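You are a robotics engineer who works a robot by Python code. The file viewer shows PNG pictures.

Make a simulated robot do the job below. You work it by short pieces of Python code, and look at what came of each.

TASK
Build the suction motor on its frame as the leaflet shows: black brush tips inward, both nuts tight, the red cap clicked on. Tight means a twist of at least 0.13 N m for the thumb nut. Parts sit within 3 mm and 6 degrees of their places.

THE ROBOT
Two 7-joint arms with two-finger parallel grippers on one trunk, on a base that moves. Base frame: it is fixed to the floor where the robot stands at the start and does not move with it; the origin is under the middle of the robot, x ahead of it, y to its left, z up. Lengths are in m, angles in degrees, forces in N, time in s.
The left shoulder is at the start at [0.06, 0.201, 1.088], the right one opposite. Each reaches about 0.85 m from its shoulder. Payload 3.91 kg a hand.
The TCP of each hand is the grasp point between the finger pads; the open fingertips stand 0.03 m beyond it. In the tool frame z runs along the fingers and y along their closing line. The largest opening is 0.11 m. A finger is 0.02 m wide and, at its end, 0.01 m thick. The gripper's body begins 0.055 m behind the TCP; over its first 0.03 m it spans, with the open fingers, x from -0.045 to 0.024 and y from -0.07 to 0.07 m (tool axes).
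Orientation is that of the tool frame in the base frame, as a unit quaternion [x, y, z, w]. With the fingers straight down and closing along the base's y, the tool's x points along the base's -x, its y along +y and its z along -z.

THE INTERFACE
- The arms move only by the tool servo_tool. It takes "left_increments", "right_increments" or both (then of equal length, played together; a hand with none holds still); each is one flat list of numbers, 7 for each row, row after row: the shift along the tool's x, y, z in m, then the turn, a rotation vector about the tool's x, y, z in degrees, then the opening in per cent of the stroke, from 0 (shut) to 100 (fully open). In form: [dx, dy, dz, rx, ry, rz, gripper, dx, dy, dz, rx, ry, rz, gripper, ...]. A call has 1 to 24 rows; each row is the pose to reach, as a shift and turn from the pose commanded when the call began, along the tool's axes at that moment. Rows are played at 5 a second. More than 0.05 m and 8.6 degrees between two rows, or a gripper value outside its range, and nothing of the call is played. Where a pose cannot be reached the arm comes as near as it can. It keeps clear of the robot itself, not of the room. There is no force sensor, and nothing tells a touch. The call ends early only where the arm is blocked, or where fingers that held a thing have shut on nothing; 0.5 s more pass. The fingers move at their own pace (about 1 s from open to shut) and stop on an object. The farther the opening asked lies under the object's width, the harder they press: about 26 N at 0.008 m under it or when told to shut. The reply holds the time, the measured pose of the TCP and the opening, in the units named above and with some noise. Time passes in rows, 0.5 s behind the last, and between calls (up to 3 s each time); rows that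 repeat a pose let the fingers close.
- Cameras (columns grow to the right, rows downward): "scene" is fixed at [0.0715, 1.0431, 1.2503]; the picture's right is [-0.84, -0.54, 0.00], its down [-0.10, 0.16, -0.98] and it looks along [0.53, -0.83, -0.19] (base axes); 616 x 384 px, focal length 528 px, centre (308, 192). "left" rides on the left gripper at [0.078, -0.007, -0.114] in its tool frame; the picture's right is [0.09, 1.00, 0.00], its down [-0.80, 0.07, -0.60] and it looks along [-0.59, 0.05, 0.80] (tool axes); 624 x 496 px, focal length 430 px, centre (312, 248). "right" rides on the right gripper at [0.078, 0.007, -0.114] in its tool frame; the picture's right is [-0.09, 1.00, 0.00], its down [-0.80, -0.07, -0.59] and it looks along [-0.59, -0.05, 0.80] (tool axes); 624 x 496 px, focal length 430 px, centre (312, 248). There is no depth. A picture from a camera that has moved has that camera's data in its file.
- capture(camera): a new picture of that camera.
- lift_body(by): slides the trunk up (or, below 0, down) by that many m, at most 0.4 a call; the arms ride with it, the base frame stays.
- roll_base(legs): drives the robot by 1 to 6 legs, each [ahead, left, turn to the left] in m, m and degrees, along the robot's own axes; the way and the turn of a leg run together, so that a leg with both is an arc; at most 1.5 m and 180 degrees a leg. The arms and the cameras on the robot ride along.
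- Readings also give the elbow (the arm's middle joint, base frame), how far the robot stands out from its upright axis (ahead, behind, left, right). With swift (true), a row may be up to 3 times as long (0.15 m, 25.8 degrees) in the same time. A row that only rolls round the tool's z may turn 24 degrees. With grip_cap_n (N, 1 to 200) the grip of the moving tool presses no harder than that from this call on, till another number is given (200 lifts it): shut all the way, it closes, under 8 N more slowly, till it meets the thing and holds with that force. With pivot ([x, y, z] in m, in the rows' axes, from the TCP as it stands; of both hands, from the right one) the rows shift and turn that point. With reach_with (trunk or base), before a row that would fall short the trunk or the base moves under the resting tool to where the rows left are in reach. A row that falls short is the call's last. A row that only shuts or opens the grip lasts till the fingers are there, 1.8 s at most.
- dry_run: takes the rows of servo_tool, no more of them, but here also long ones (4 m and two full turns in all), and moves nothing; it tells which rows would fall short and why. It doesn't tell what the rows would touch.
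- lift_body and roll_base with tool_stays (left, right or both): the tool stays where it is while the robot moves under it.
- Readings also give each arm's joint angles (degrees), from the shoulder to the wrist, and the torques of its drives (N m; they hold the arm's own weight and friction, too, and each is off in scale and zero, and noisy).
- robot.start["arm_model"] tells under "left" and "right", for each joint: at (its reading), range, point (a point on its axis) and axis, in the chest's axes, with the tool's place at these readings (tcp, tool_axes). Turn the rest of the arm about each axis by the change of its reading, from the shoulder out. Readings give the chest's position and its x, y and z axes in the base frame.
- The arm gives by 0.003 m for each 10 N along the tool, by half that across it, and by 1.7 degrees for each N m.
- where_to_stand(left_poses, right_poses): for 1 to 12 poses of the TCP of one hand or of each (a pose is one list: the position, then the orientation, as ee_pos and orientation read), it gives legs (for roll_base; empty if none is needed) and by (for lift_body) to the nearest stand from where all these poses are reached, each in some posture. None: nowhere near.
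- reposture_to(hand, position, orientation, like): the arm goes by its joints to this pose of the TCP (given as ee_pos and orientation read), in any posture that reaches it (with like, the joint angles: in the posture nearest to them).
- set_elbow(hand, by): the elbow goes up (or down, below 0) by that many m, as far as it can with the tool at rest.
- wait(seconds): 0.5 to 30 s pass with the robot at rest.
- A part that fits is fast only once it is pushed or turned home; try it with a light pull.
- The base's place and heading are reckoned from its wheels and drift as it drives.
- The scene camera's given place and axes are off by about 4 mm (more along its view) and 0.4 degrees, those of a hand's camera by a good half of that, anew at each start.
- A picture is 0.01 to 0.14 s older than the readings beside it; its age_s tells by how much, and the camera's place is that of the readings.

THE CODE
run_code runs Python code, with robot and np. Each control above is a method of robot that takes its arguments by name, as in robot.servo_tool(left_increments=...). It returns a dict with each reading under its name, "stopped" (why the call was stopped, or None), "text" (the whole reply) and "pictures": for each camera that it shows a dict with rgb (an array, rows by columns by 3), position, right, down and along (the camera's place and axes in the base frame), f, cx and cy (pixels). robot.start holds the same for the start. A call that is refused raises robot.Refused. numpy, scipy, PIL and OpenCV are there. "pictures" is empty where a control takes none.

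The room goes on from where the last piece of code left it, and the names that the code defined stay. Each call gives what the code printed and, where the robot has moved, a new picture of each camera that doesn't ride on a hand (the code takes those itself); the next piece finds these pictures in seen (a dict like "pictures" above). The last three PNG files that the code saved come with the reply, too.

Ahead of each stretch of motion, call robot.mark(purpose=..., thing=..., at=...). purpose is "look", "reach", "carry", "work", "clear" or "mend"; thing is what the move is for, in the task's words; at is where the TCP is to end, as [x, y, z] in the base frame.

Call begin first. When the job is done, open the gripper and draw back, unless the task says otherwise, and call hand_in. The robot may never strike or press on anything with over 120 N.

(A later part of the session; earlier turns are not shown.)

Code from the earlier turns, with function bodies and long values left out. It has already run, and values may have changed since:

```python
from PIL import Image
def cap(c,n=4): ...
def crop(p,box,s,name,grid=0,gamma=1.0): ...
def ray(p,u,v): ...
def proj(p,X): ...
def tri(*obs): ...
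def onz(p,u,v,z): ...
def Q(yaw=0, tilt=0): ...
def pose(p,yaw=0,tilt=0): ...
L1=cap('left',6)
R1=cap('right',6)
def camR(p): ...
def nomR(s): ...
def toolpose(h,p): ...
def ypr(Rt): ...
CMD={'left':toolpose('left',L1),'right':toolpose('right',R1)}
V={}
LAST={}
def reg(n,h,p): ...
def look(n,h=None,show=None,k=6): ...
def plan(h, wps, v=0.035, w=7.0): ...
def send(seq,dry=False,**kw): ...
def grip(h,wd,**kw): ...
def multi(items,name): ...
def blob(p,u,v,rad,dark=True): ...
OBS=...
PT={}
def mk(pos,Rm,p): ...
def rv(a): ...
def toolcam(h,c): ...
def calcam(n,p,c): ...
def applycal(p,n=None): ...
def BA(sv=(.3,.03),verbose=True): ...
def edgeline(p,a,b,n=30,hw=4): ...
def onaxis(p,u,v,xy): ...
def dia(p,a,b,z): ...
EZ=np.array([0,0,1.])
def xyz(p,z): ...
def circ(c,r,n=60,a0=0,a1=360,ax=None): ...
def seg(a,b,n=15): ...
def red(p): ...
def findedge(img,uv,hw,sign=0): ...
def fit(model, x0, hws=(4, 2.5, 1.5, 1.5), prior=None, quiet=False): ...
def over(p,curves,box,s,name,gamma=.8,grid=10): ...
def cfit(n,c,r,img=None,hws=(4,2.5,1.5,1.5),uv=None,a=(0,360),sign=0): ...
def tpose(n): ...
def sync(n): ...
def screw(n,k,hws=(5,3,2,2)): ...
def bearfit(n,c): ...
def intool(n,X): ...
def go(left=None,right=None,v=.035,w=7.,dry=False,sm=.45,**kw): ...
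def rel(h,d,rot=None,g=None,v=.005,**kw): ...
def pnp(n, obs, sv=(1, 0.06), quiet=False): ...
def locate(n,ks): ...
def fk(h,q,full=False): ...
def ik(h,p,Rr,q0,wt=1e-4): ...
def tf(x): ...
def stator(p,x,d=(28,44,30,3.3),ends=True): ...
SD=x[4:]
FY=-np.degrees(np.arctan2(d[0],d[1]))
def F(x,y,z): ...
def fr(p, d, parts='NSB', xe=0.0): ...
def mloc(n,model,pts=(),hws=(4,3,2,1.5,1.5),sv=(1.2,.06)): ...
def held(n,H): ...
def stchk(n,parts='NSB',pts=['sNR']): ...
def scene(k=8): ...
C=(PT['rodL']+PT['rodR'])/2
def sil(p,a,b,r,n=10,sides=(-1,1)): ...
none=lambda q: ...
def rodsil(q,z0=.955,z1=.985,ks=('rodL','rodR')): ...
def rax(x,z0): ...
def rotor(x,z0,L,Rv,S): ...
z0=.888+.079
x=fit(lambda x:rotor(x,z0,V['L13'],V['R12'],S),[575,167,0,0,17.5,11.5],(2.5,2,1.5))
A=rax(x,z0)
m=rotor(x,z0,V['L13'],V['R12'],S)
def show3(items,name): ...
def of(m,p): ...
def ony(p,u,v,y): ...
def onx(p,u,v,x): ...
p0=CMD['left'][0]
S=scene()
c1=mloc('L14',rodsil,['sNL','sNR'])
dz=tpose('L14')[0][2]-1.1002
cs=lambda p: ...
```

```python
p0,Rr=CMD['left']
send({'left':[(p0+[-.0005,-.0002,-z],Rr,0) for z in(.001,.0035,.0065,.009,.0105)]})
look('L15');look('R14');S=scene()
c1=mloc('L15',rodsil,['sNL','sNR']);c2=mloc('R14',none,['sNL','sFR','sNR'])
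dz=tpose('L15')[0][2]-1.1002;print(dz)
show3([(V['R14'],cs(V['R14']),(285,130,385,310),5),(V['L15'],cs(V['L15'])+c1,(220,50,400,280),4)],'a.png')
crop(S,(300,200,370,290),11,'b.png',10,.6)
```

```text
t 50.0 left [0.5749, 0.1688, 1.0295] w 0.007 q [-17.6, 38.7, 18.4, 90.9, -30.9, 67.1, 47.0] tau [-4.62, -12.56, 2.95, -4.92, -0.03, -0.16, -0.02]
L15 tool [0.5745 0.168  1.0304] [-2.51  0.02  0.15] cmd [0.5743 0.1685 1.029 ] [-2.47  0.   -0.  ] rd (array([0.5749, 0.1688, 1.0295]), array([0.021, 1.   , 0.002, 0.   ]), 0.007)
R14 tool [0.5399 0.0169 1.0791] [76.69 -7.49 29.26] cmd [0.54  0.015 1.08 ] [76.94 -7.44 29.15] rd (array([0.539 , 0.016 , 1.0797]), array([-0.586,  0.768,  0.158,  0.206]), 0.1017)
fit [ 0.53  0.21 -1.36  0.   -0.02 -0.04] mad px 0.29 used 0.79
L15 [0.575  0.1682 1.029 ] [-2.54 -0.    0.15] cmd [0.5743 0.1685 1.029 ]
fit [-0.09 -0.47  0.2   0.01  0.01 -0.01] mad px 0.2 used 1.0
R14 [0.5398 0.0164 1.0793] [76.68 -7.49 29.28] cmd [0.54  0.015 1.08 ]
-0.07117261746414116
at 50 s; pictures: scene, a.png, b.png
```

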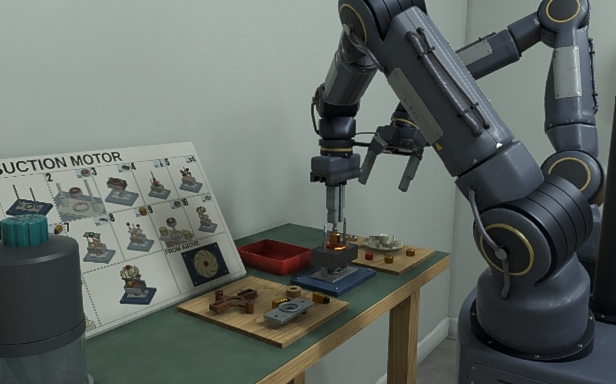

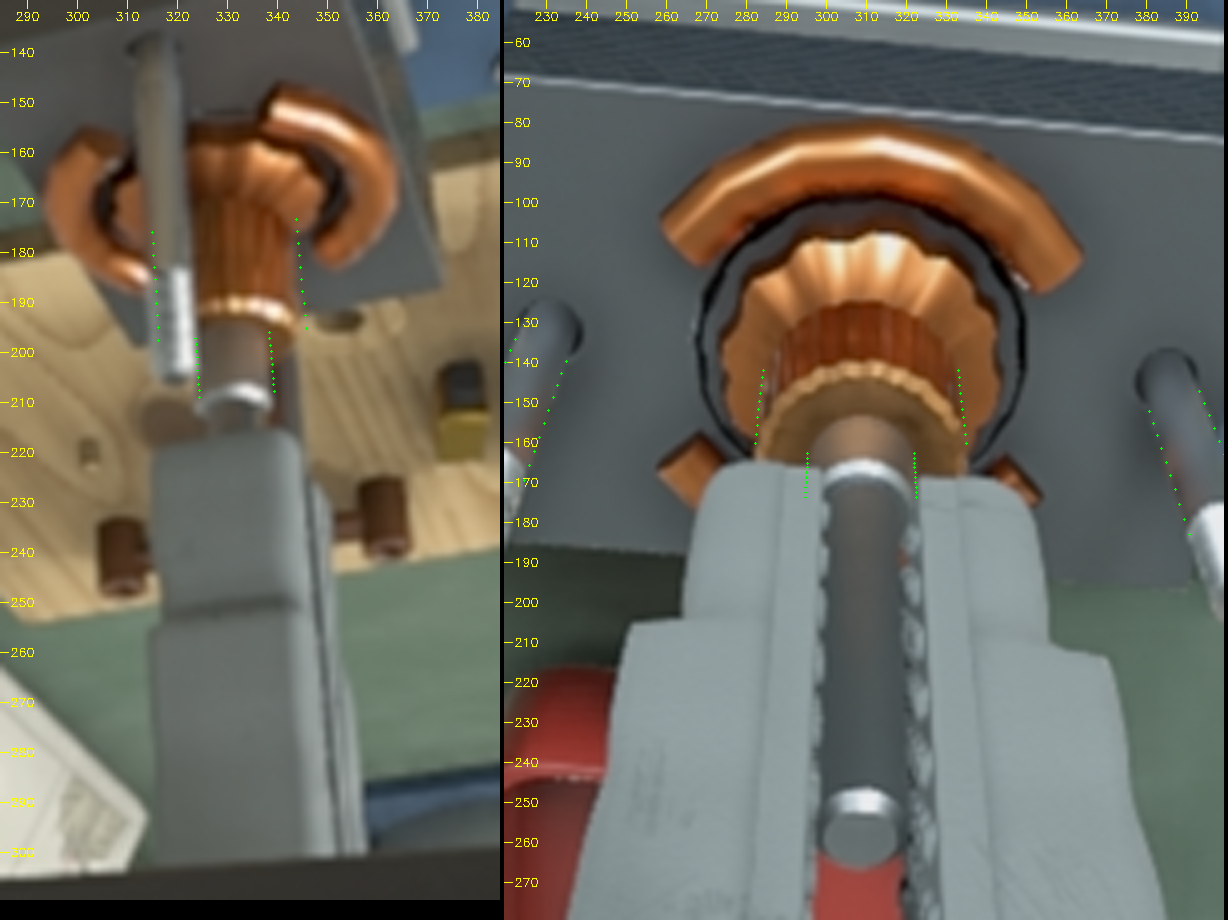

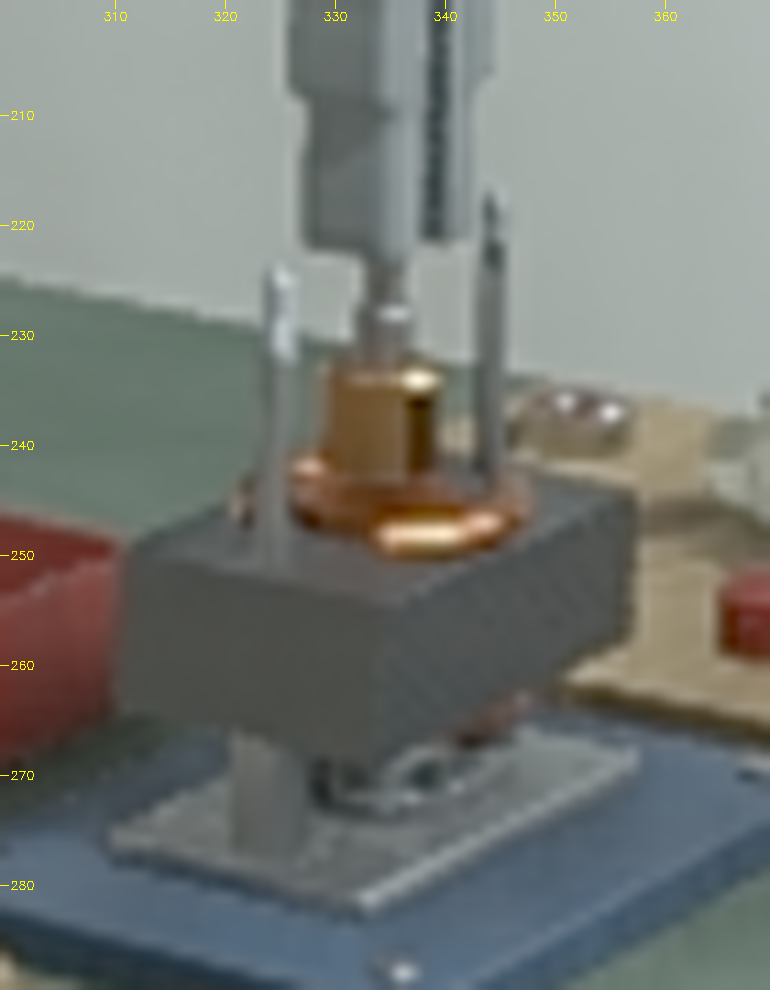

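```python
robot.mark(purpose='clear',thing='rotor',at=list(xyz(C,1.09)))
grip('left',.024)
CA=(PT['caH1']+PT['caH2'])/2;d=PT['caH2']-PT['caH1'];CY=np.degrees(np.arctan2(d[1],d[0]))+90;print(CA,CY)
robot.mark(purpose='reach',thing='brush carrier',at=list(xyz(CA,.93)))
def safe(**a):
    r=go(**a,dry=True)
    if 'every row' not in r['text']: raise Exception('not in reach')
    r=go(**a)
    if r['stopped']: raise Exception('stopped')
    return r
safe(left=[(xyz(CMD['left'][0],1.088),None,.03),([.605,.29,1.075],Q(40),.07),(xyz(CA,.962),Q(CY),.104)],w=8)
look('L16',show='a.png');look('R15');mloc('R15',none,['sNL','sFR','sNR']);S=scene()
multi([(V['R15'],(285,130,385,310),5,10,.8),(S,(310,190,360,280),10,10,.7)],'b.png')
```

```text
t 51.0 left [0.5739, 0.1693, 1.0286] w 0.024 q [-17.5, 38.9, 18.3, 91.0, -30.9, 67.0, 46.9] tau [-4.83, -14.07, 3.25, -4.84, 0.04, -0.01, 0.0]
[0.6365 0.4009 0.909 ] 85.48112329236619
every row is in reach
t 54.7 left [0.6332, 0.4012, 0.9612] w 0.1043 q [-1.0, 35.6, -4.5, 90.4, -21.2, 55.2, 95.1] tau [-4.45, -14.57, 1.94, -4.85, -0.09, -0.08, -0.07]
L16 tool [0.6337 0.4027 0.9623] [85.3   0.38 -0.13] cmd [0.6365 0.4009 0.962 ] [85.48  0.   -0.  ] rd (array([0.6332, 0.4012, 0.9612]), array([-0.677,  0.736,  0.   , -0.003]), 0.1043)
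R15 tool [0.5399 0.0172 1.0793] [76.69 -7.48 29.24] cmd [0.54  0.015 1.08 ] [76.94 -7.44 29.15] rd (array([0.5389, 0.0163, 1.0798]), array([-0.586,  0.768,  0.158,  0.205]), 0.1017)
fit [-0.1  -0.41  0.05  0.03  0.01 -0.02] mad px 0.2 used 1.0
R15 [0.5398 0.0167 1.0793] [76.67 -7.48 29.27] cmd [0.54  0.015 1.08 ]
at 55 s; pictures: scene, a.png, b.png
```

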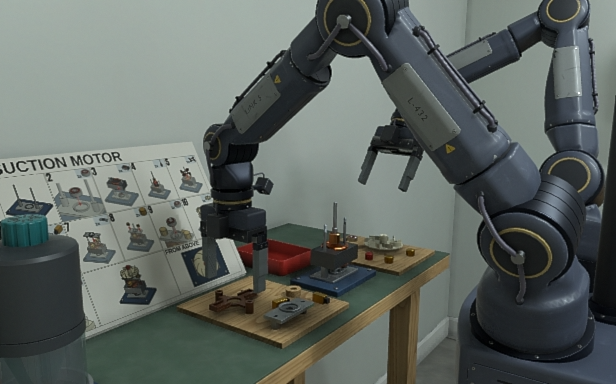

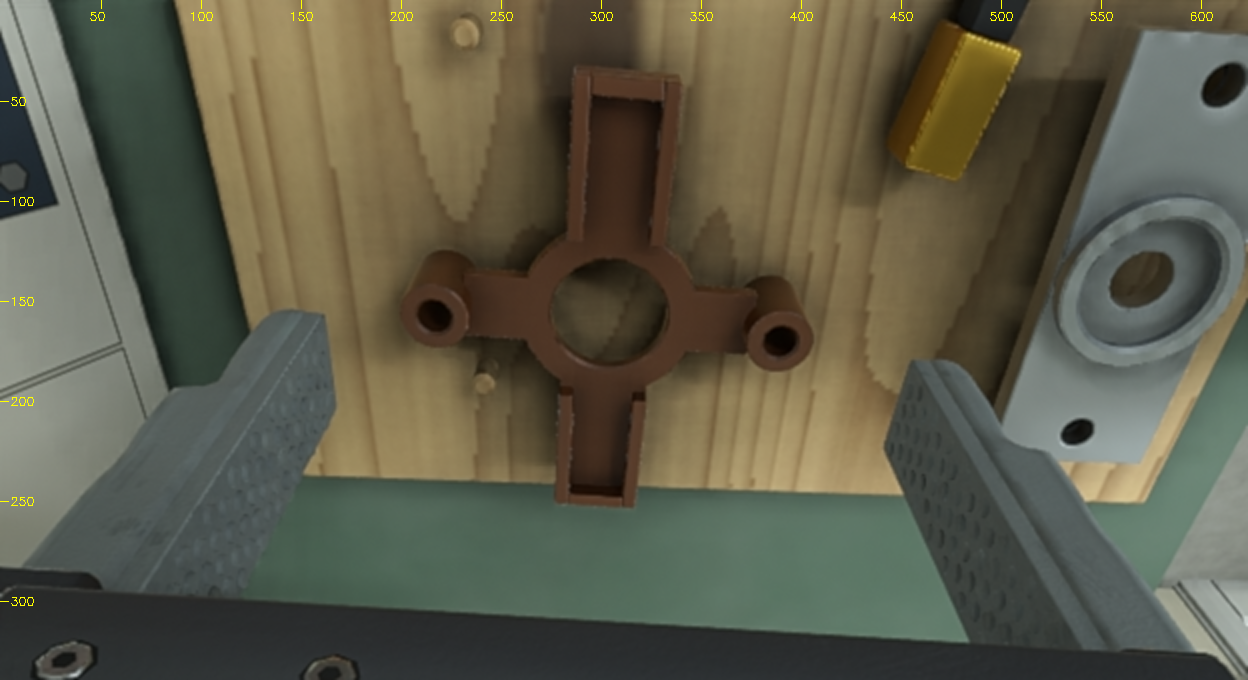

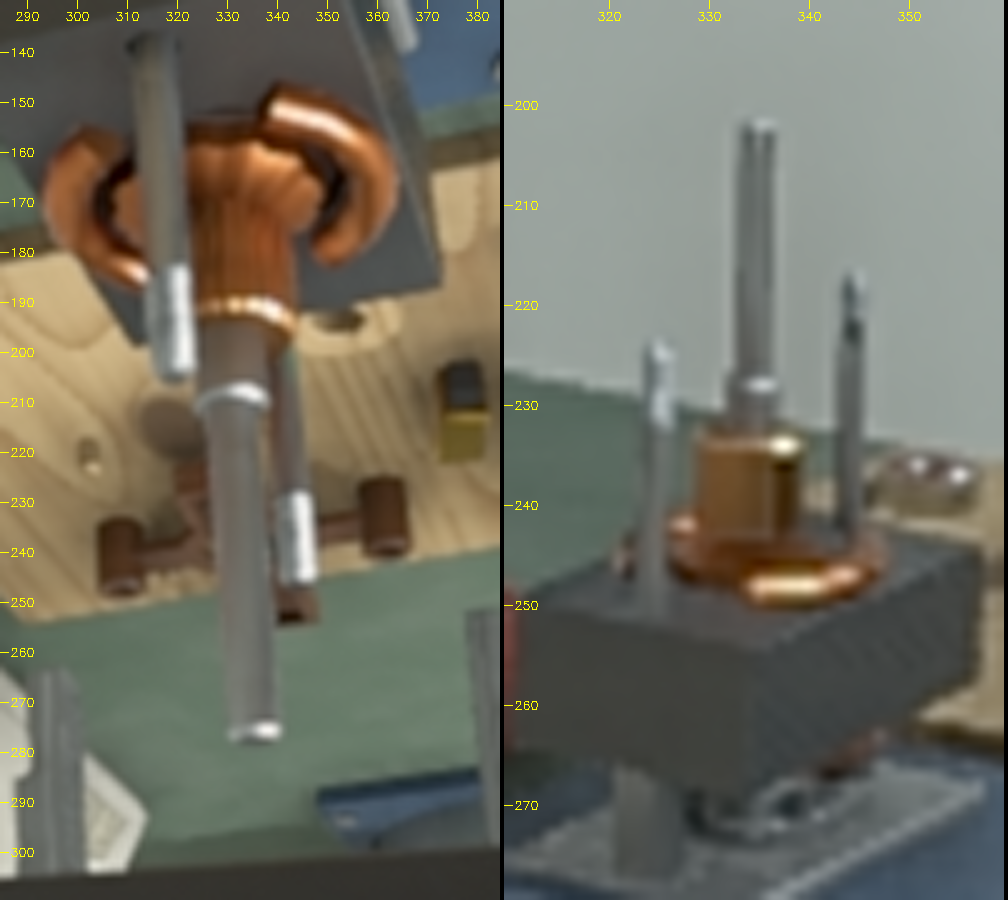

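```python
print('shaft top',tri((S,334.7,201.7),(V['R15'],335.2,277.2)),ony(V['R15'],335.2,277.2,.1683),'shoulder',ony(V['R15'],330.7,211,.1683))
p=V['L16']
for k,uv in(('caH1',(390,169.5)),('caH2',(217,157)),('brH1',(611.5,42)),('brH2',(538,215.5))): OBS[k]['L16']=cfit('L16',PT[k],.0034,uv=uv,hws=(2,1.5))
pnp('L16',[(PT[k],OBS[k]['L16']) for k in('caH1','caH2','brH1','brH2')])
def carrier(p,x,d,far=True,full=True,near=True):
    # d: boss r, hole r, web z, bore r, wall z, wall out y, wall end x, wall in y, end in x
    T=tf(x);d=np.array(d)/1e3
    c=[circ([0,s*.036,0],d[1],20) for s in(-1,1)]+[circ([0,s*.036,0],d[0],16,-70,70) for s in(-1,1)]+[circ([0,0,d[2]],d[3],24,110,250)]
    for s in([-1] if near else [])+([1] if far else []):
        c+=[seg([s*.02,t*d[5],d[4]],[s*(d[6]-.002),t*d[5],d[4]],10) for t in(-1,1)]
        if full: c+=[seg([s*.022,t*d[7],d[4]],[s*(d[8]-.002),t*d[7],d[4]],8) for t in(-1,1)]
    if far: c+=[seg([d[6],-.007,d[4]],[d[6],.007,d[4]],14)]
    if near: c+=[seg([-d[8],-.005,d[4]],[-d[8],.005,d[4]],14)]
    return [(p,T(k)) for k in c]
x=fit(lambda x:carrier(p,np.r_[x[:3],0,0,x[3]],x[4:])+carrier(V['L3'],np.r_[x[:3],0,0,x[3]],x[4:],far=False)+carrier(V['L11'],np.r_[x[:3],0,0,x[3]],x[4:]),np.r_[CA*1e3,CY,7,3.4,-8,13,-3,9.3,49,6.5,46],(5,4,3,2,1.5,1.5));CD=x[4:];CX=np.r_[x[:3],0,0,x[3]]
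over(p,[m[1] for m in carrier(p,CX,CD)],(190,20,420,265),5,'a.png',.6)
over(V['L3'],[m[1] for m in carrier(p,CX,CD)],(400,15,624,245),5,'b.png',.6)
```

```text
shaft top (array([0.576 , 0.1682, 1.0394]), [array([0., 0.]), array([-0.,  0.])]) [0.576  0.1683 1.0393] shoulder [0.5757 0.1683 0.9879]
fit [599.45 405.16   3.49] mad px 0.12 used 1.0
fit [670.95 399.6    3.5 ] mad px 0.08 used 1.0
fit [526.87 355.66   3.63] mad px 0.08 used 0.9
fit [529.96 427.3    3.49] mad px 0.02 used 1.0
pnp L16 [ 1.27 -1.81  0.6   0.   -0.    0.02] [-0.   0.2  0.  -0.  -0.  -0.2  0.   0. ] [0.6349 0.4008 0.9629]
fit [636.49 400.92 908.92  85.46   7.09   3.47  -5.79  12.93  -1.48   9.71  47.11   6.57  44.27] mad px 0.19 used 0.97
at 55 s; pictures: a.png, b.png
```

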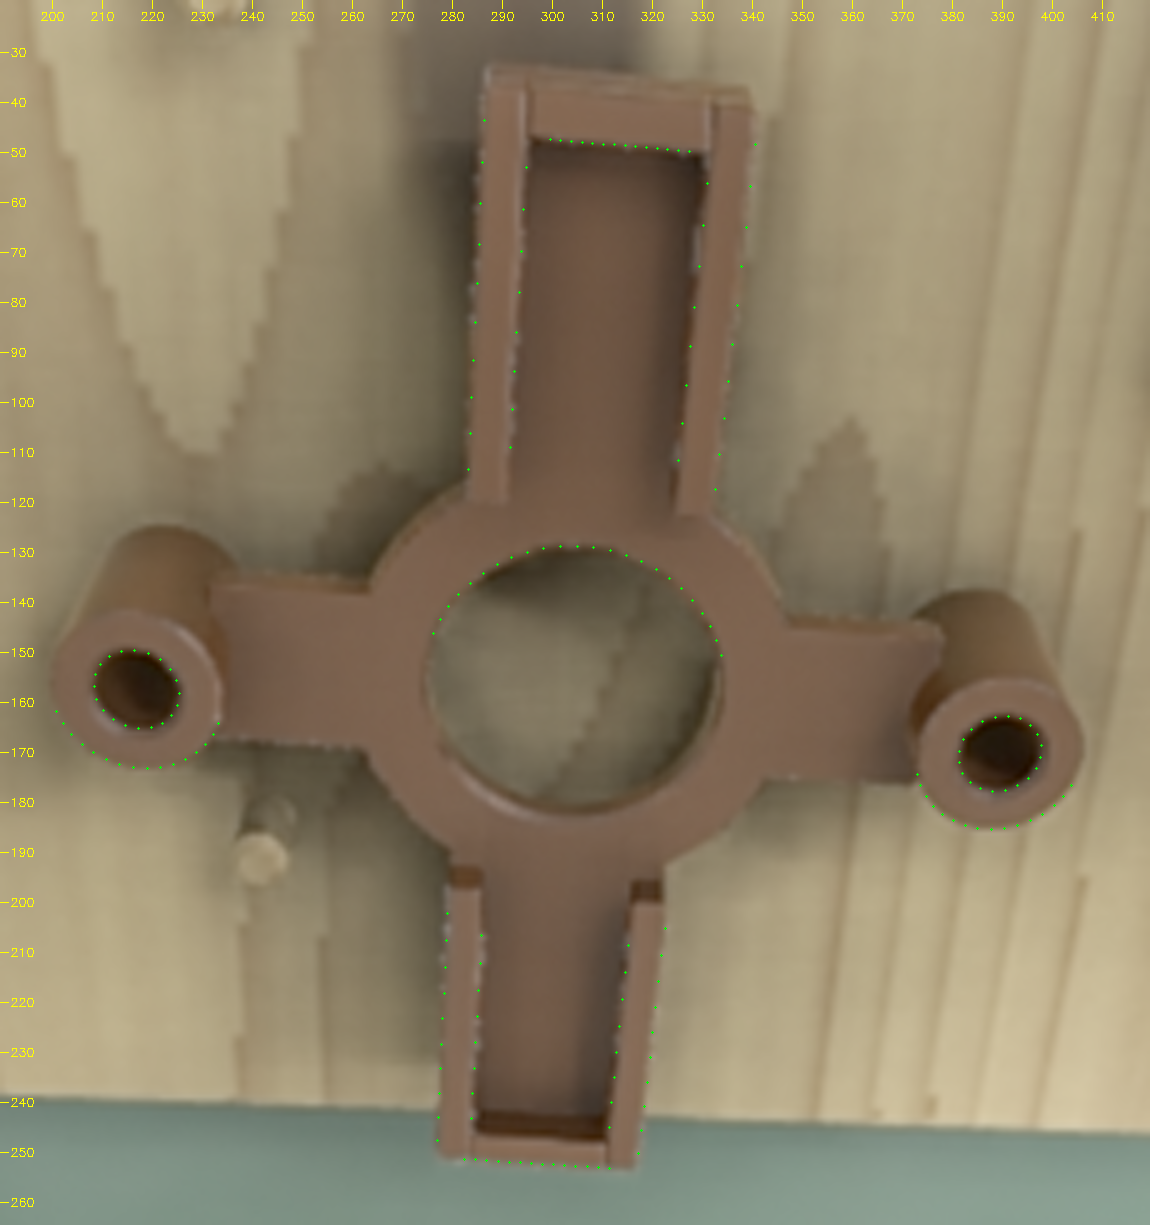

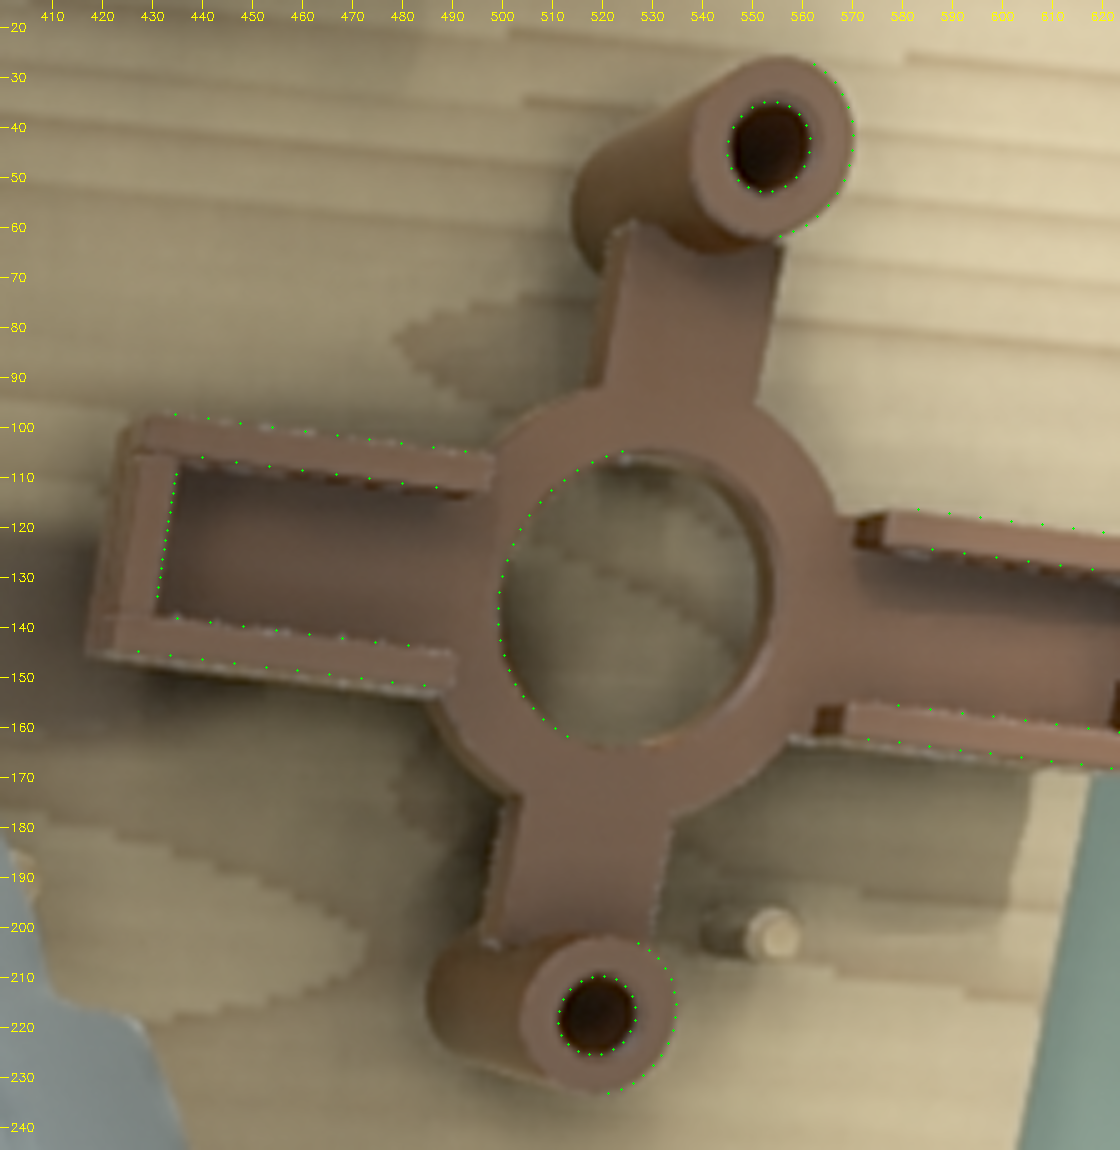

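```python
g=xyz(CA,.9287)+[.0007,0,0]
safe(left=[(g,Q(CY),.098)],v=.015)
grip('left',0,grip_cap_n=200)
p=look('L17',show='b.png')
x=fit(lambda x:carrier(p,x,CD),CX,(6,4,3,2,1.5,1.5));HC=intool('L17',x[:3]/1e3);print(HC)
assert abs(LAST['left_width']-.086)<.003
robot.mark(purpose='carry',thing='brush carrier',at=list(xyz(C,.988)))
QC=Q(FY+ypr(tpose('L17')[1])[0]-x[5])
hov=xyz(C,1.0013+.020+.005)-QC.apply(HC);print(hov)
safe(left=[(g+.04*EZ,None,None,.02),([.60,.29,1.085],Q(30)),(xyz(hov,1.10)+[0,.004,0],QC),(hov,QC,None,.016)],w=8,v=.03,sm=.3)
look('L18',show='a.png');look('R16',show='b.png')
```

```text
every row is in reach
t 56.1 left [0.636, 0.3999, 0.929] w 0.0981 q [-0.6, 39.4, -5.5, 91.2, -21.9, 50.2, 95.9] tau [-4.13, -14.97, 1.8, -5.26, 0.01, 0.07, -0.08]
t 57.5 left [0.6369, 0.3992, 0.9291] w 0.0848 q [-0.6, 39.5, -5.5, 90.8, -21.8, 50.7, 95.7] tau [-4.64, -15.38, 1.86, -4.38, 0.04, 0.07, -0.09]
L17 tool [0.6378 0.4    0.9285] [85.18  0.21  0.11] cmd [0.6372 0.4009 0.9287] [85.48  0.   -0.  ] rd (array([0.6369, 0.3992, 0.9291]), array([-0.677,  0.736,  0.004, -0.001]), 0.0848)
fit [637.7  402.19 908.13  -0.13  -0.07  85.35] mad px 0.21 used 0.95
[-0.0021  0.0002  0.0204]
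[0.5726 0.1682 1.0467]
every row is in reach
t 61.5 left [0.5731, 0.1685, 1.0455] w 0.0848 q [-18.5, 37.3, 18.1, 89.8, -29.1, 69.3, 45.8] tau [-4.7, -13.32, 2.84, -5.44, -0.08, -0.06, 0.01]
L18 tool [0.5731 0.167  1.0468] [-2.5   0.31 -0.13] cmd [0.5726 0.1682 1.0467] [-2.64  0.   -0.  ] rd (array([0.5731, 0.1685, 1.0455]), array([ 0.022,  1.   , -0.001, -0.004]), 0.0848)
R16 tool [0.5399 0.0167 1.0791] [76.69 -7.48 29.27] cmd [0.54  0.015 1.08 ] [76.94 -7.44 29.15] rd (array([0.539 , 0.0158, 1.0797]), array([-0.586,  0.767,  0.159,  0.206]), 0.1017)
at 62 s; pictures: scene, a.png, b.png
```

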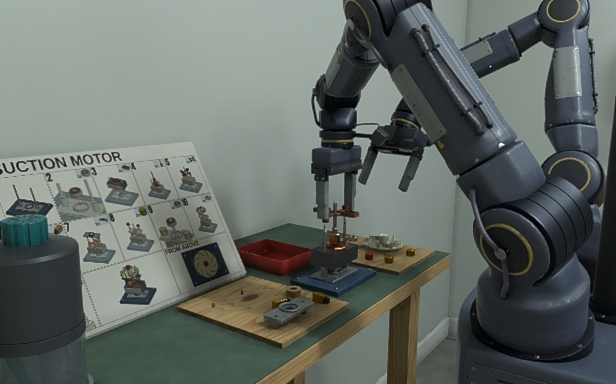

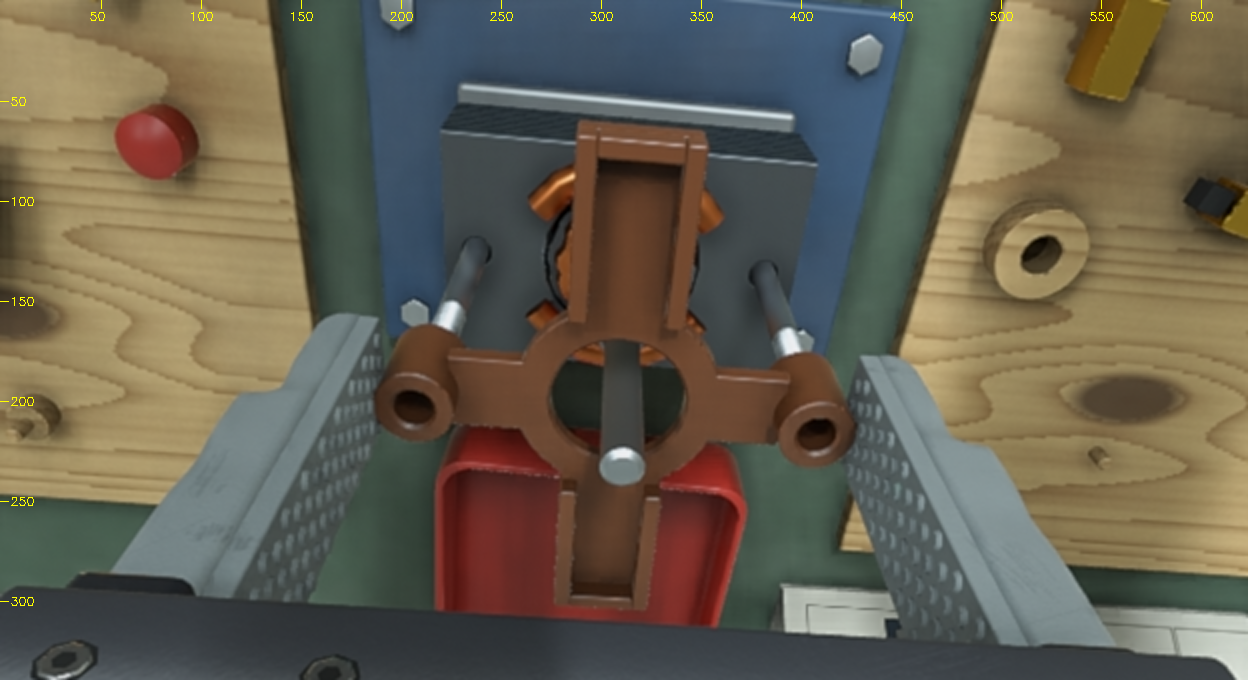

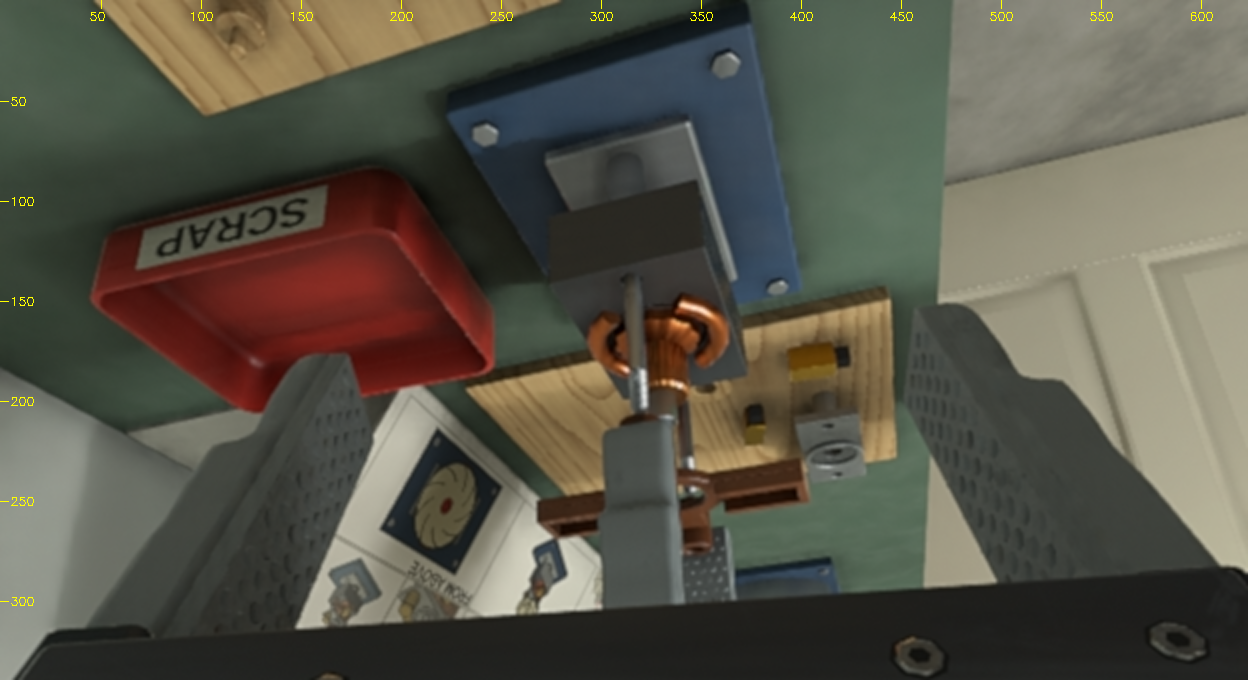

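```python
SXF=fit(lambda x:stator(V['R10'],np.r_[x[:3],0,0,x[3]],SD,False)[2:],[575.2,168.4,948.2,FY],(2,1.5));SXF=np.r_[SXF[:3],0,0,SXF[3]]
def stedges(q):
    T=tf(SXF);a,b=SD[:2]/1e3
    return [(q,T(k)) for k in [seg([-a,s*.04,0],[-a,s*.024,0],10) for s in(-1,1)]+[seg([-a+.003,s*b,0],[0,s*b,0],12) for s in(-1,1)]]
def cachk(n,rn,pts=['sNL']):
    c1=mloc(n,lambda q:stedges(q)+rodsil(q,.955,.98),pts);mloc(rn,none,['sNL','sFR','sNR']);p=V[n]
    x=fit(lambda x:carrier(p,x,CD),np.r_[held(n,HC)*1e3,0,0,FY],(3,2,1.5,1.5))
    e=tf(x)([[0,-.036,-.02],[0,.036,-.02]])-[PT['rodR'],PT['rodL']];print('sleeve bottoms - rods',e*1e3,intool(n,x[:3]/1e3))
    cc=[m[1] for m in carrier(p,x,CD)]+[tf(x)(circ([0,s*.036,-.02],.0071,30)) for s in(-1,1)]
    over(p,c1+cc,(170,10,450,310),4,'a.png');over(V[rn],cc,(260,170,410,290),7,'b.png',.6);return x
x=cachk('L18','R16',['sNL','sFR'])
```

```text
fit [575.11 168.26 948.28  -2.48] mad px 0.21 used 0.98
fit [-0.16  0.68 -1.56  0.06 -0.   -0.  ] mad px 0.2 used 0.93
L18 [0.5729 0.1677 1.0452] [-2.5   0.31 -0.07] cmd [0.5726 0.1682 1.0467]
fit [-0.1  -0.56  0.27  0.01  0.01 -0.01] mad px 0.19 used 1.0
R16 [0.5398 0.0161 1.0794] [76.68 -7.48 29.28] cmd [0.54  0.015 1.08 ]
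fit [ 574.89  167.74 1024.86   -0.18    0.28   -2.21] mad px 0.3 used 0.96
sleeve bottoms - rods [[ 0.2082 -0.6384  3.6131]
 [-0.1367 -0.6413  3.469 ]] [-0.002   0.0001  0.0203]
at 62 s; pictures: a.png, b.png
```

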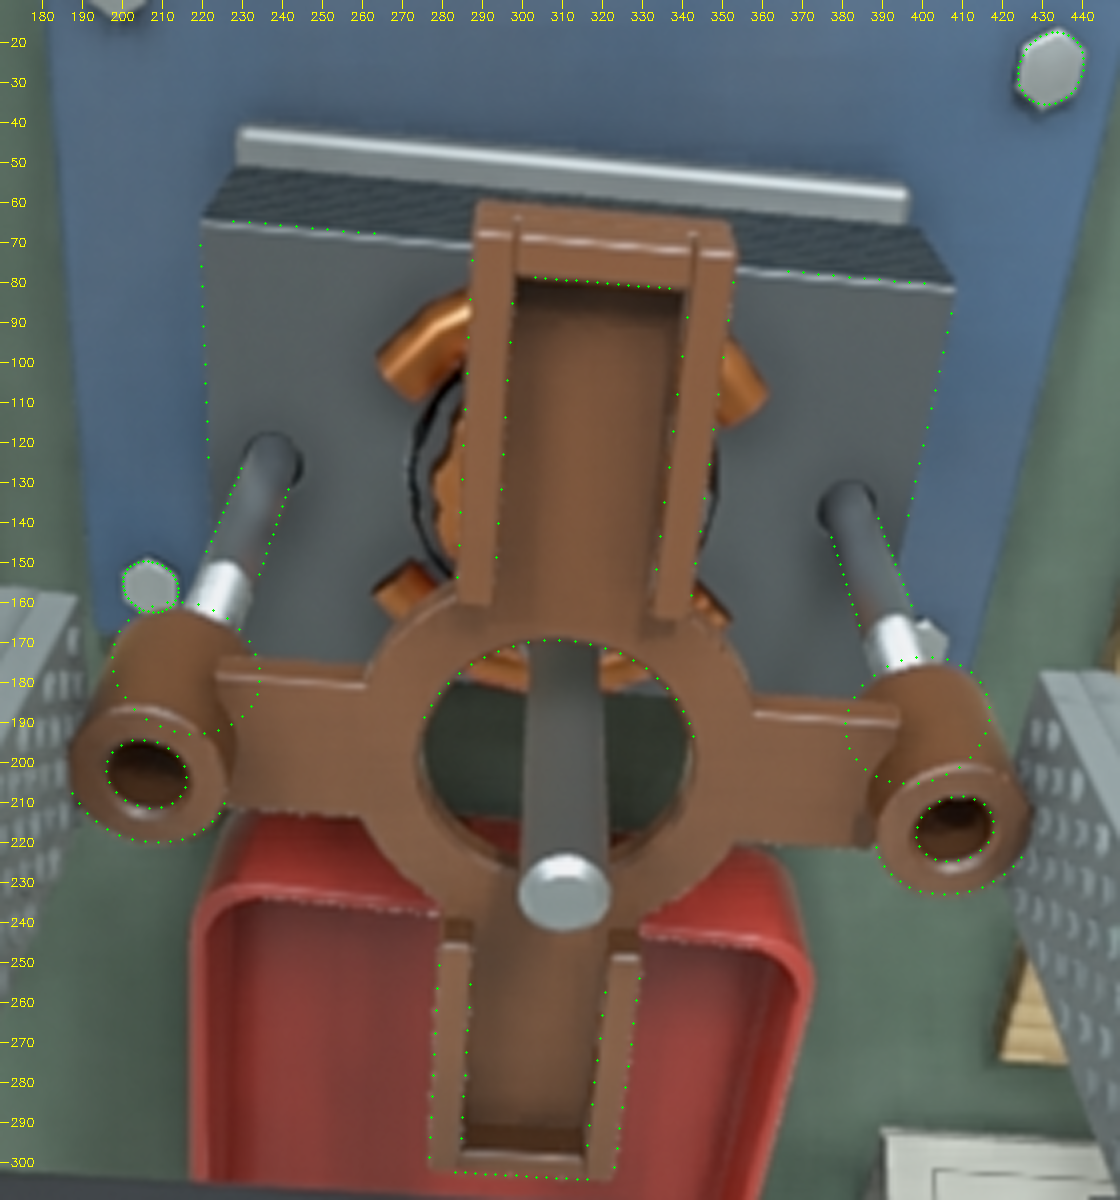

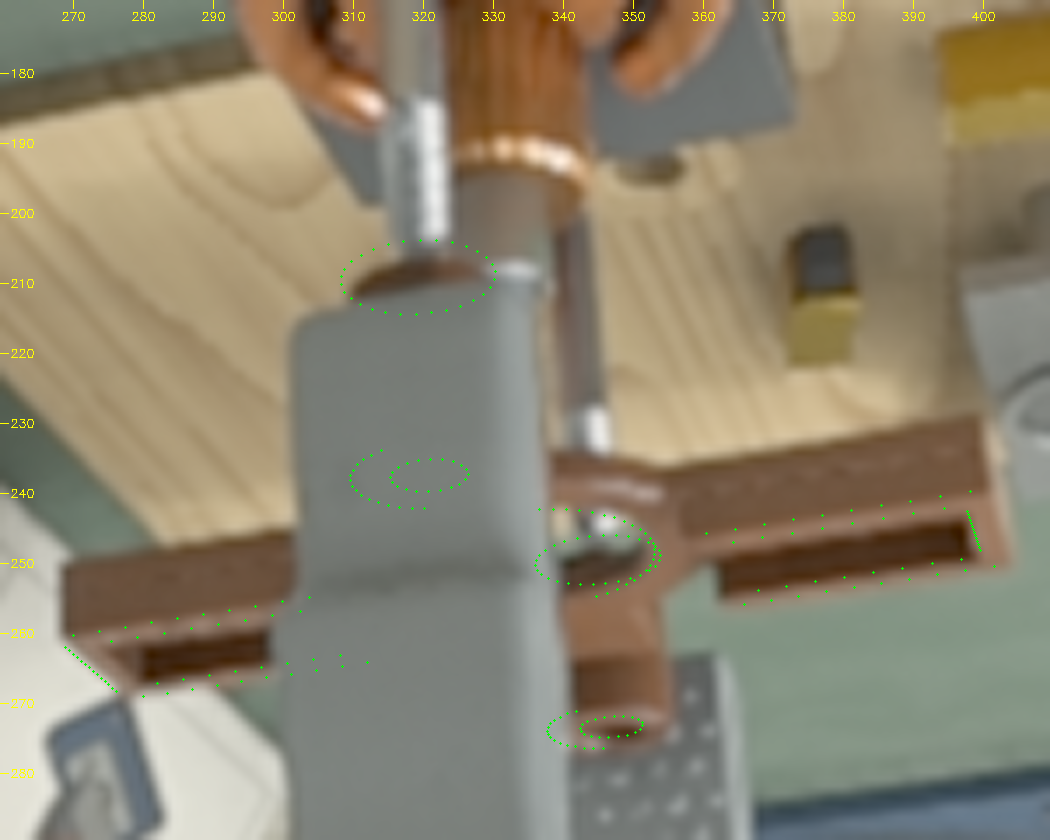

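```python
p0,Rr=CMD['left']
send({'left':[(p0+[0,.0004,-z],Rr,0) for z in(.0015,.004,.0065,.009,.012)]})
look('L19');look('R17');x=cachk('L19','R17')
h=intool('L19',x[:3]/1e3)
if x[2]<1015.5 and abs(h[2]-.0203)<.001 and abs(x[4])<1.5:
    dz=tpose('L19')[0][2]-.9882
    go(left=[(CMD['left'][0]-dz*EZ,None)],v=.008)
    look('L20');look('R18');x=cachk('L20','R18',['sNL','sNR'])
```

```text
t 62.8 left [0.5719, 0.1682, 1.0344] w 0.0848 q [-18.2, 38.0, 17.6, 90.8, -29.5, 67.6, 46.0] tau [-4.33, -13.54, 2.96, -5.06, -0.05, -0.07, -0.01]
L19 tool [0.5739 0.1689 1.0343] [-2.56  0.39 -0.02] cmd [0.5726 0.1686 1.0347] [-2.64  0.   -0.  ] rd (array([0.5719, 0.1682, 1.0344]), array([ 0.022,  1.   , -0.001, -0.004]), 0.0848)
R17 tool [0.54   0.0167 1.0791] [76.69 -7.48 29.27] cmd [0.54  0.015 1.08 ] [76.94 -7.44 29.15] rd (array([0.539 , 0.0158, 1.0797]), array([-0.586,  0.767,  0.159,  0.206]), 0.1017)
fit [-0.54 -0.39 -0.02 -0.05 -0.01  0.  ] mad px 0.18 used 0.94
L19 [0.5733 0.1685 1.0342] [-2.55  0.39 -0.06] cmd [0.5726 0.1686 1.0347]
fit [-0.14 -0.65  0.34  0.01  0.01 -0.01] mad px 0.19 used 1.0
R17 [0.5399 0.016  1.0795] [76.68 -7.48 29.28] cmd [0.54  0.015 1.08 ]
fit [ 575.2   168.48 1013.92   -0.17    0.48   -2.25] mad px 0.31 used 0.97
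sleeve bottoms - rods [[ 0.4292  0.1075 -7.3343]
 [ 0.1412  0.1024 -7.4629]] [-0.002   0.0001  0.0203]
t 64.9 left [0.5718, 0.1687, 0.9891] w 0.0848 q [-16.7, 41.6, 17.0, 94.4, -32.7, 60.7, 48.2] tau [-4.85, -14.39, 2.89, -4.09, 0.07, 0.1, 0.02]
L20 tool [0.5732 0.1689 0.9876] [-2.72  0.29 -0.05] cmd [0.5726 0.1686 0.9887] [-2.64  0.   -0.  ] rd (array([0.5718, 0.1687, 0.9891]), array([ 0.023,  1.   , -0.001, -0.002]), 0.0848)
R18 tool [0.5403 0.0165 1.0793] [76.68 -7.47 29.17] cmd [0.54  0.015 1.08 ] [76.94 -7.44 29.15] rd (array([0.5382, 0.0157, 1.0806]), array([-0.586,  0.767,  0.159,  0.206]), 0.1017)
fit [-0.77 -0.35  1.01 -0.01 -0.16 -0.01] mad px 0.2 used 0.93
L20 [0.5724 0.1685 0.9886] [-2.73  0.13 -0.06] cmd [0.5726 0.1686 0.9887]
fit [-0.38 -0.41 -0.1   0.14  0.01 -0.  ] mad px 0.19 used 1.0
R18 [0.5399 0.0161 1.0792] [76.67 -7.47 29.31] cmd [0.54  0.015 1.08 ]
fit [574.39 168.54 968.2   -0.13   0.25  -2.4 ] mad px 0.35 used 0.87
sleeve bottoms - rods [[ -0.3937   0.1862 -53.082 ]
 [ -0.4999   0.1738 -53.158 ]] [-0.002   0.0001  0.0204]
at 65 s; pictures: scene, a.png, b.png
```

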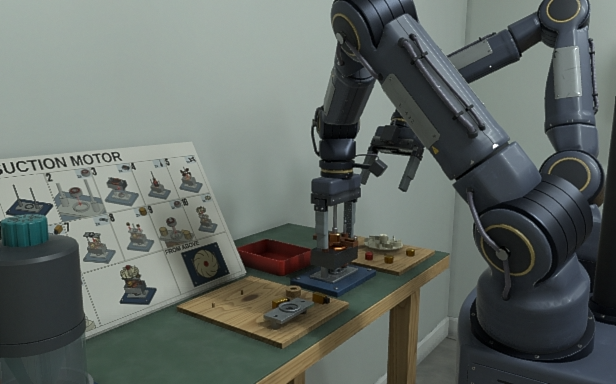

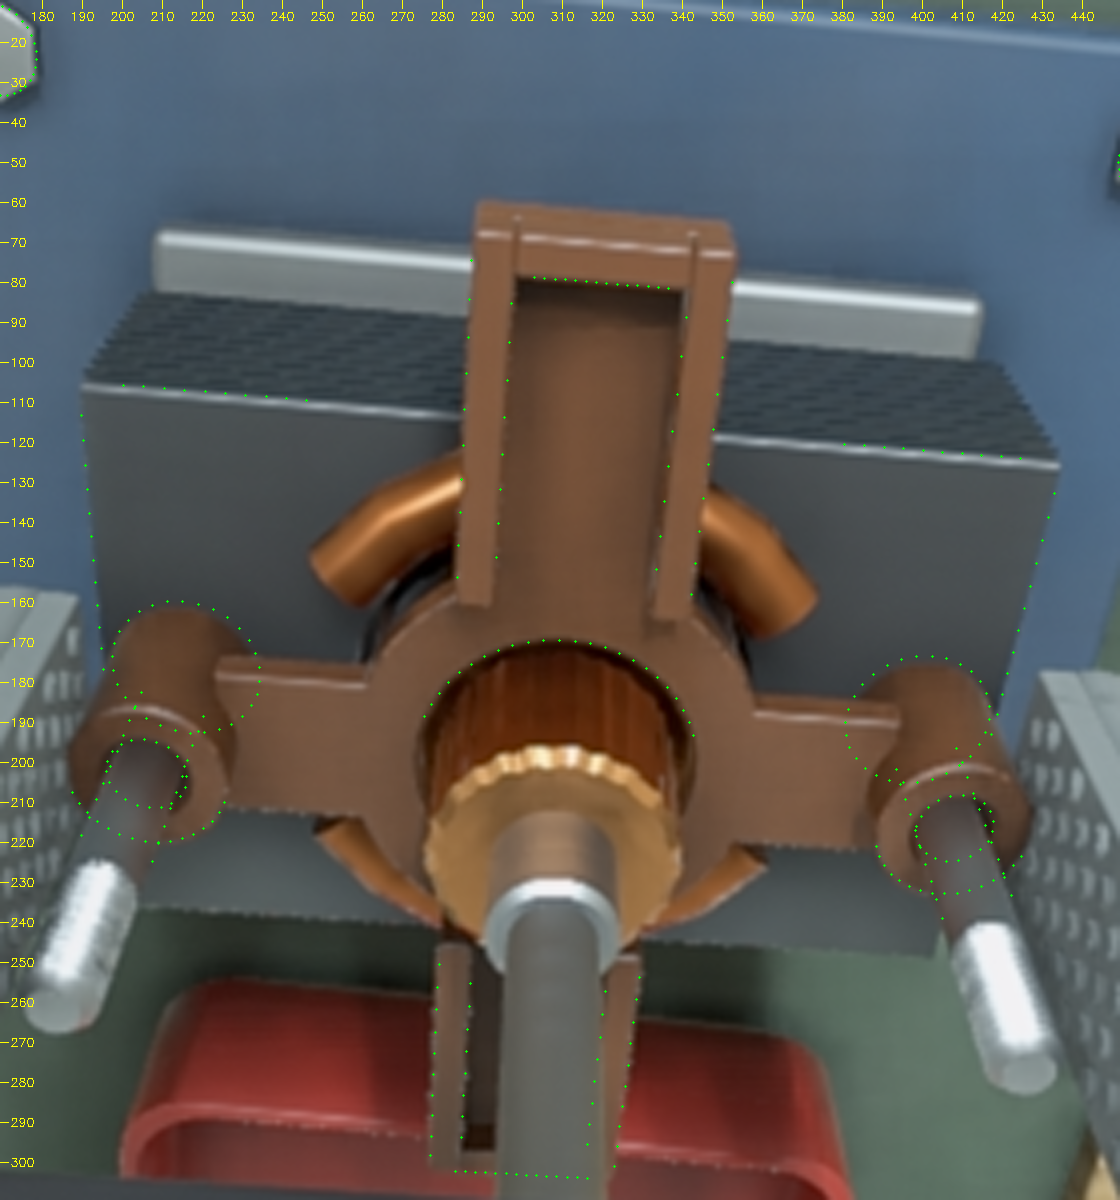

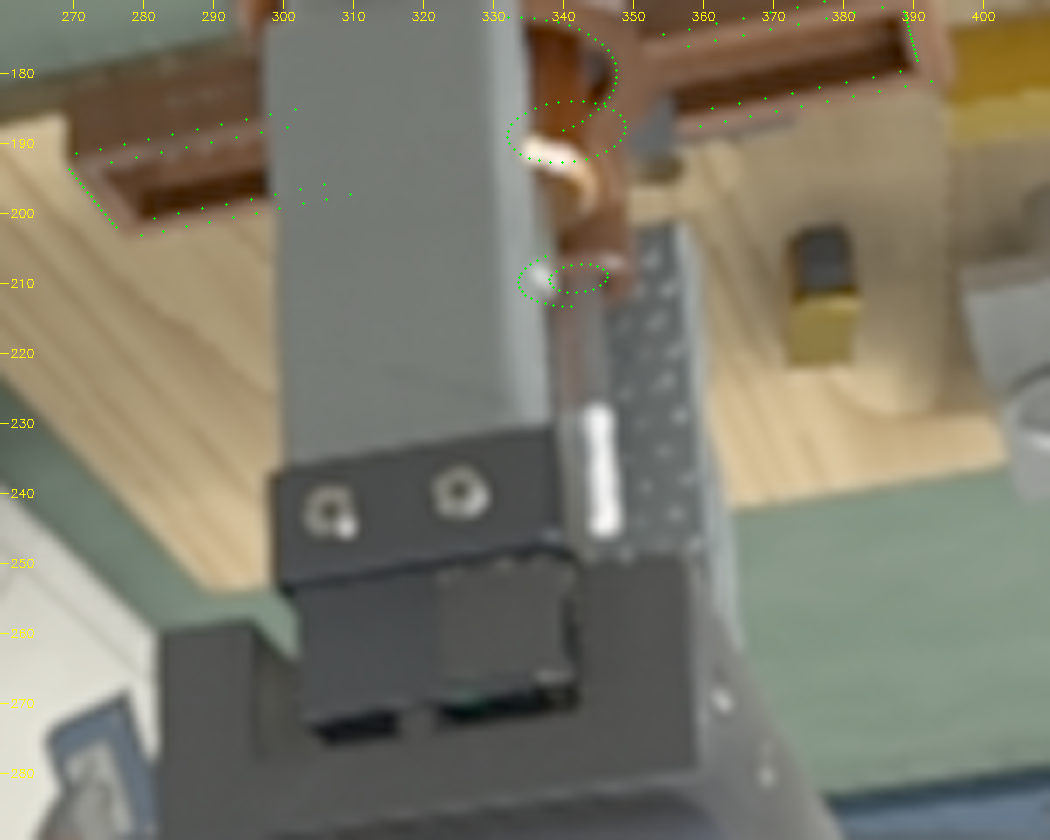

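```python
robot.mark(purpose='clear',thing='brush carrier',at=list(xyz(C,1.085)))
grip('left',.1)
look('L21');look('R19');CXF=cachk('L21','R19',['sNL','sNR'])
multi([(V['L9'],(560,10,624,110),7,10,.7),(V['L11'],(365,35,440,90),9,10,.7)],'c.png')
multi([(V['R15'],(365,160,440,245),9,10,.7),(V['L16'],(435,0,520,100),7,10,.7)],'b.png')
b1=[tri((R1,500.7,45.8),(L1,136,106.7)),tri((R1,494,74.3),(L1,137,127.8))];print(b1)
b2=[tri((R1,544,102),(L1,186,156)),tri((R1,566.7,106.5),(L1,205.7,162))];print(b2)
```

```text
t 65.7 left [0.5718, 0.169, 0.9887] w 0.0999 q [-16.7, 41.6, 17.0, 94.4, -32.7, 60.8, 48.2] tau [-4.77, -13.6, 2.94, -4.56, -0.07, -0.08, 0.02]
L21 tool [0.5731 0.1692 0.9872] [-2.71  0.36 -0.02] cmd [0.5726 0.1686 0.9887] [-2.64  0.   -0.  ] rd (array([0.5718, 0.169 , 0.9887]), array([ 0.023,  1.   , -0.001, -0.002]), 0.0999)
R19 tool [0.5403 0.0165 1.0793] [76.68 -7.47 29.17] cmd [0.54  0.015 1.08 ] [76.94 -7.44 29.15] rd (array([0.5382, 0.0158, 1.0806]), array([-0.586,  0.767,  0.159,  0.206]), 0.1017)
fit [-0.77 -0.36  1.   -0.02 -0.15 -0.  ] mad px 0.21 used 0.93
L21 [0.5724 0.1688 0.9882] [-2.71  0.21 -0.03] cmd [0.5726 0.1686 0.9887]
fit [-0.42 -0.28  0.06  0.09  0.01 -0.  ] mad px 0.2 used 1.0
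R19 [0.5399 0.0162 1.0794] [76.67 -7.47 29.26] cmd [0.54  0.015 1.08 ]
fit [574.72 168.75 967.55   0.09  -0.08  -2.36] mad px 0.3 used 0.89
sleeve bottoms - rods [[  0.0707   0.4753 -53.8785]
 [ -0.0838   0.465  -53.6699]] [-0.0024  0.0001  0.0207]
[(array([0.5171, 0.3015, 0.9034]), [array([0. , 0.4]), array([-0.1, -0.3])]), (array([0.5398, 0.2993, 0.9041]), [array([0. , 0.3]), array([-0. , -0.3])])]
[(array([0.5687, 0.3489, 0.9032]), [array([0. , 0.3]), array([-0. , -0.2])]), (array([0.5745, 0.3705, 0.9031]), [array([-0., -0.]), array([0., 0.])])]
at 66 s; pictures: scene, a.png, c.png, b.png
```

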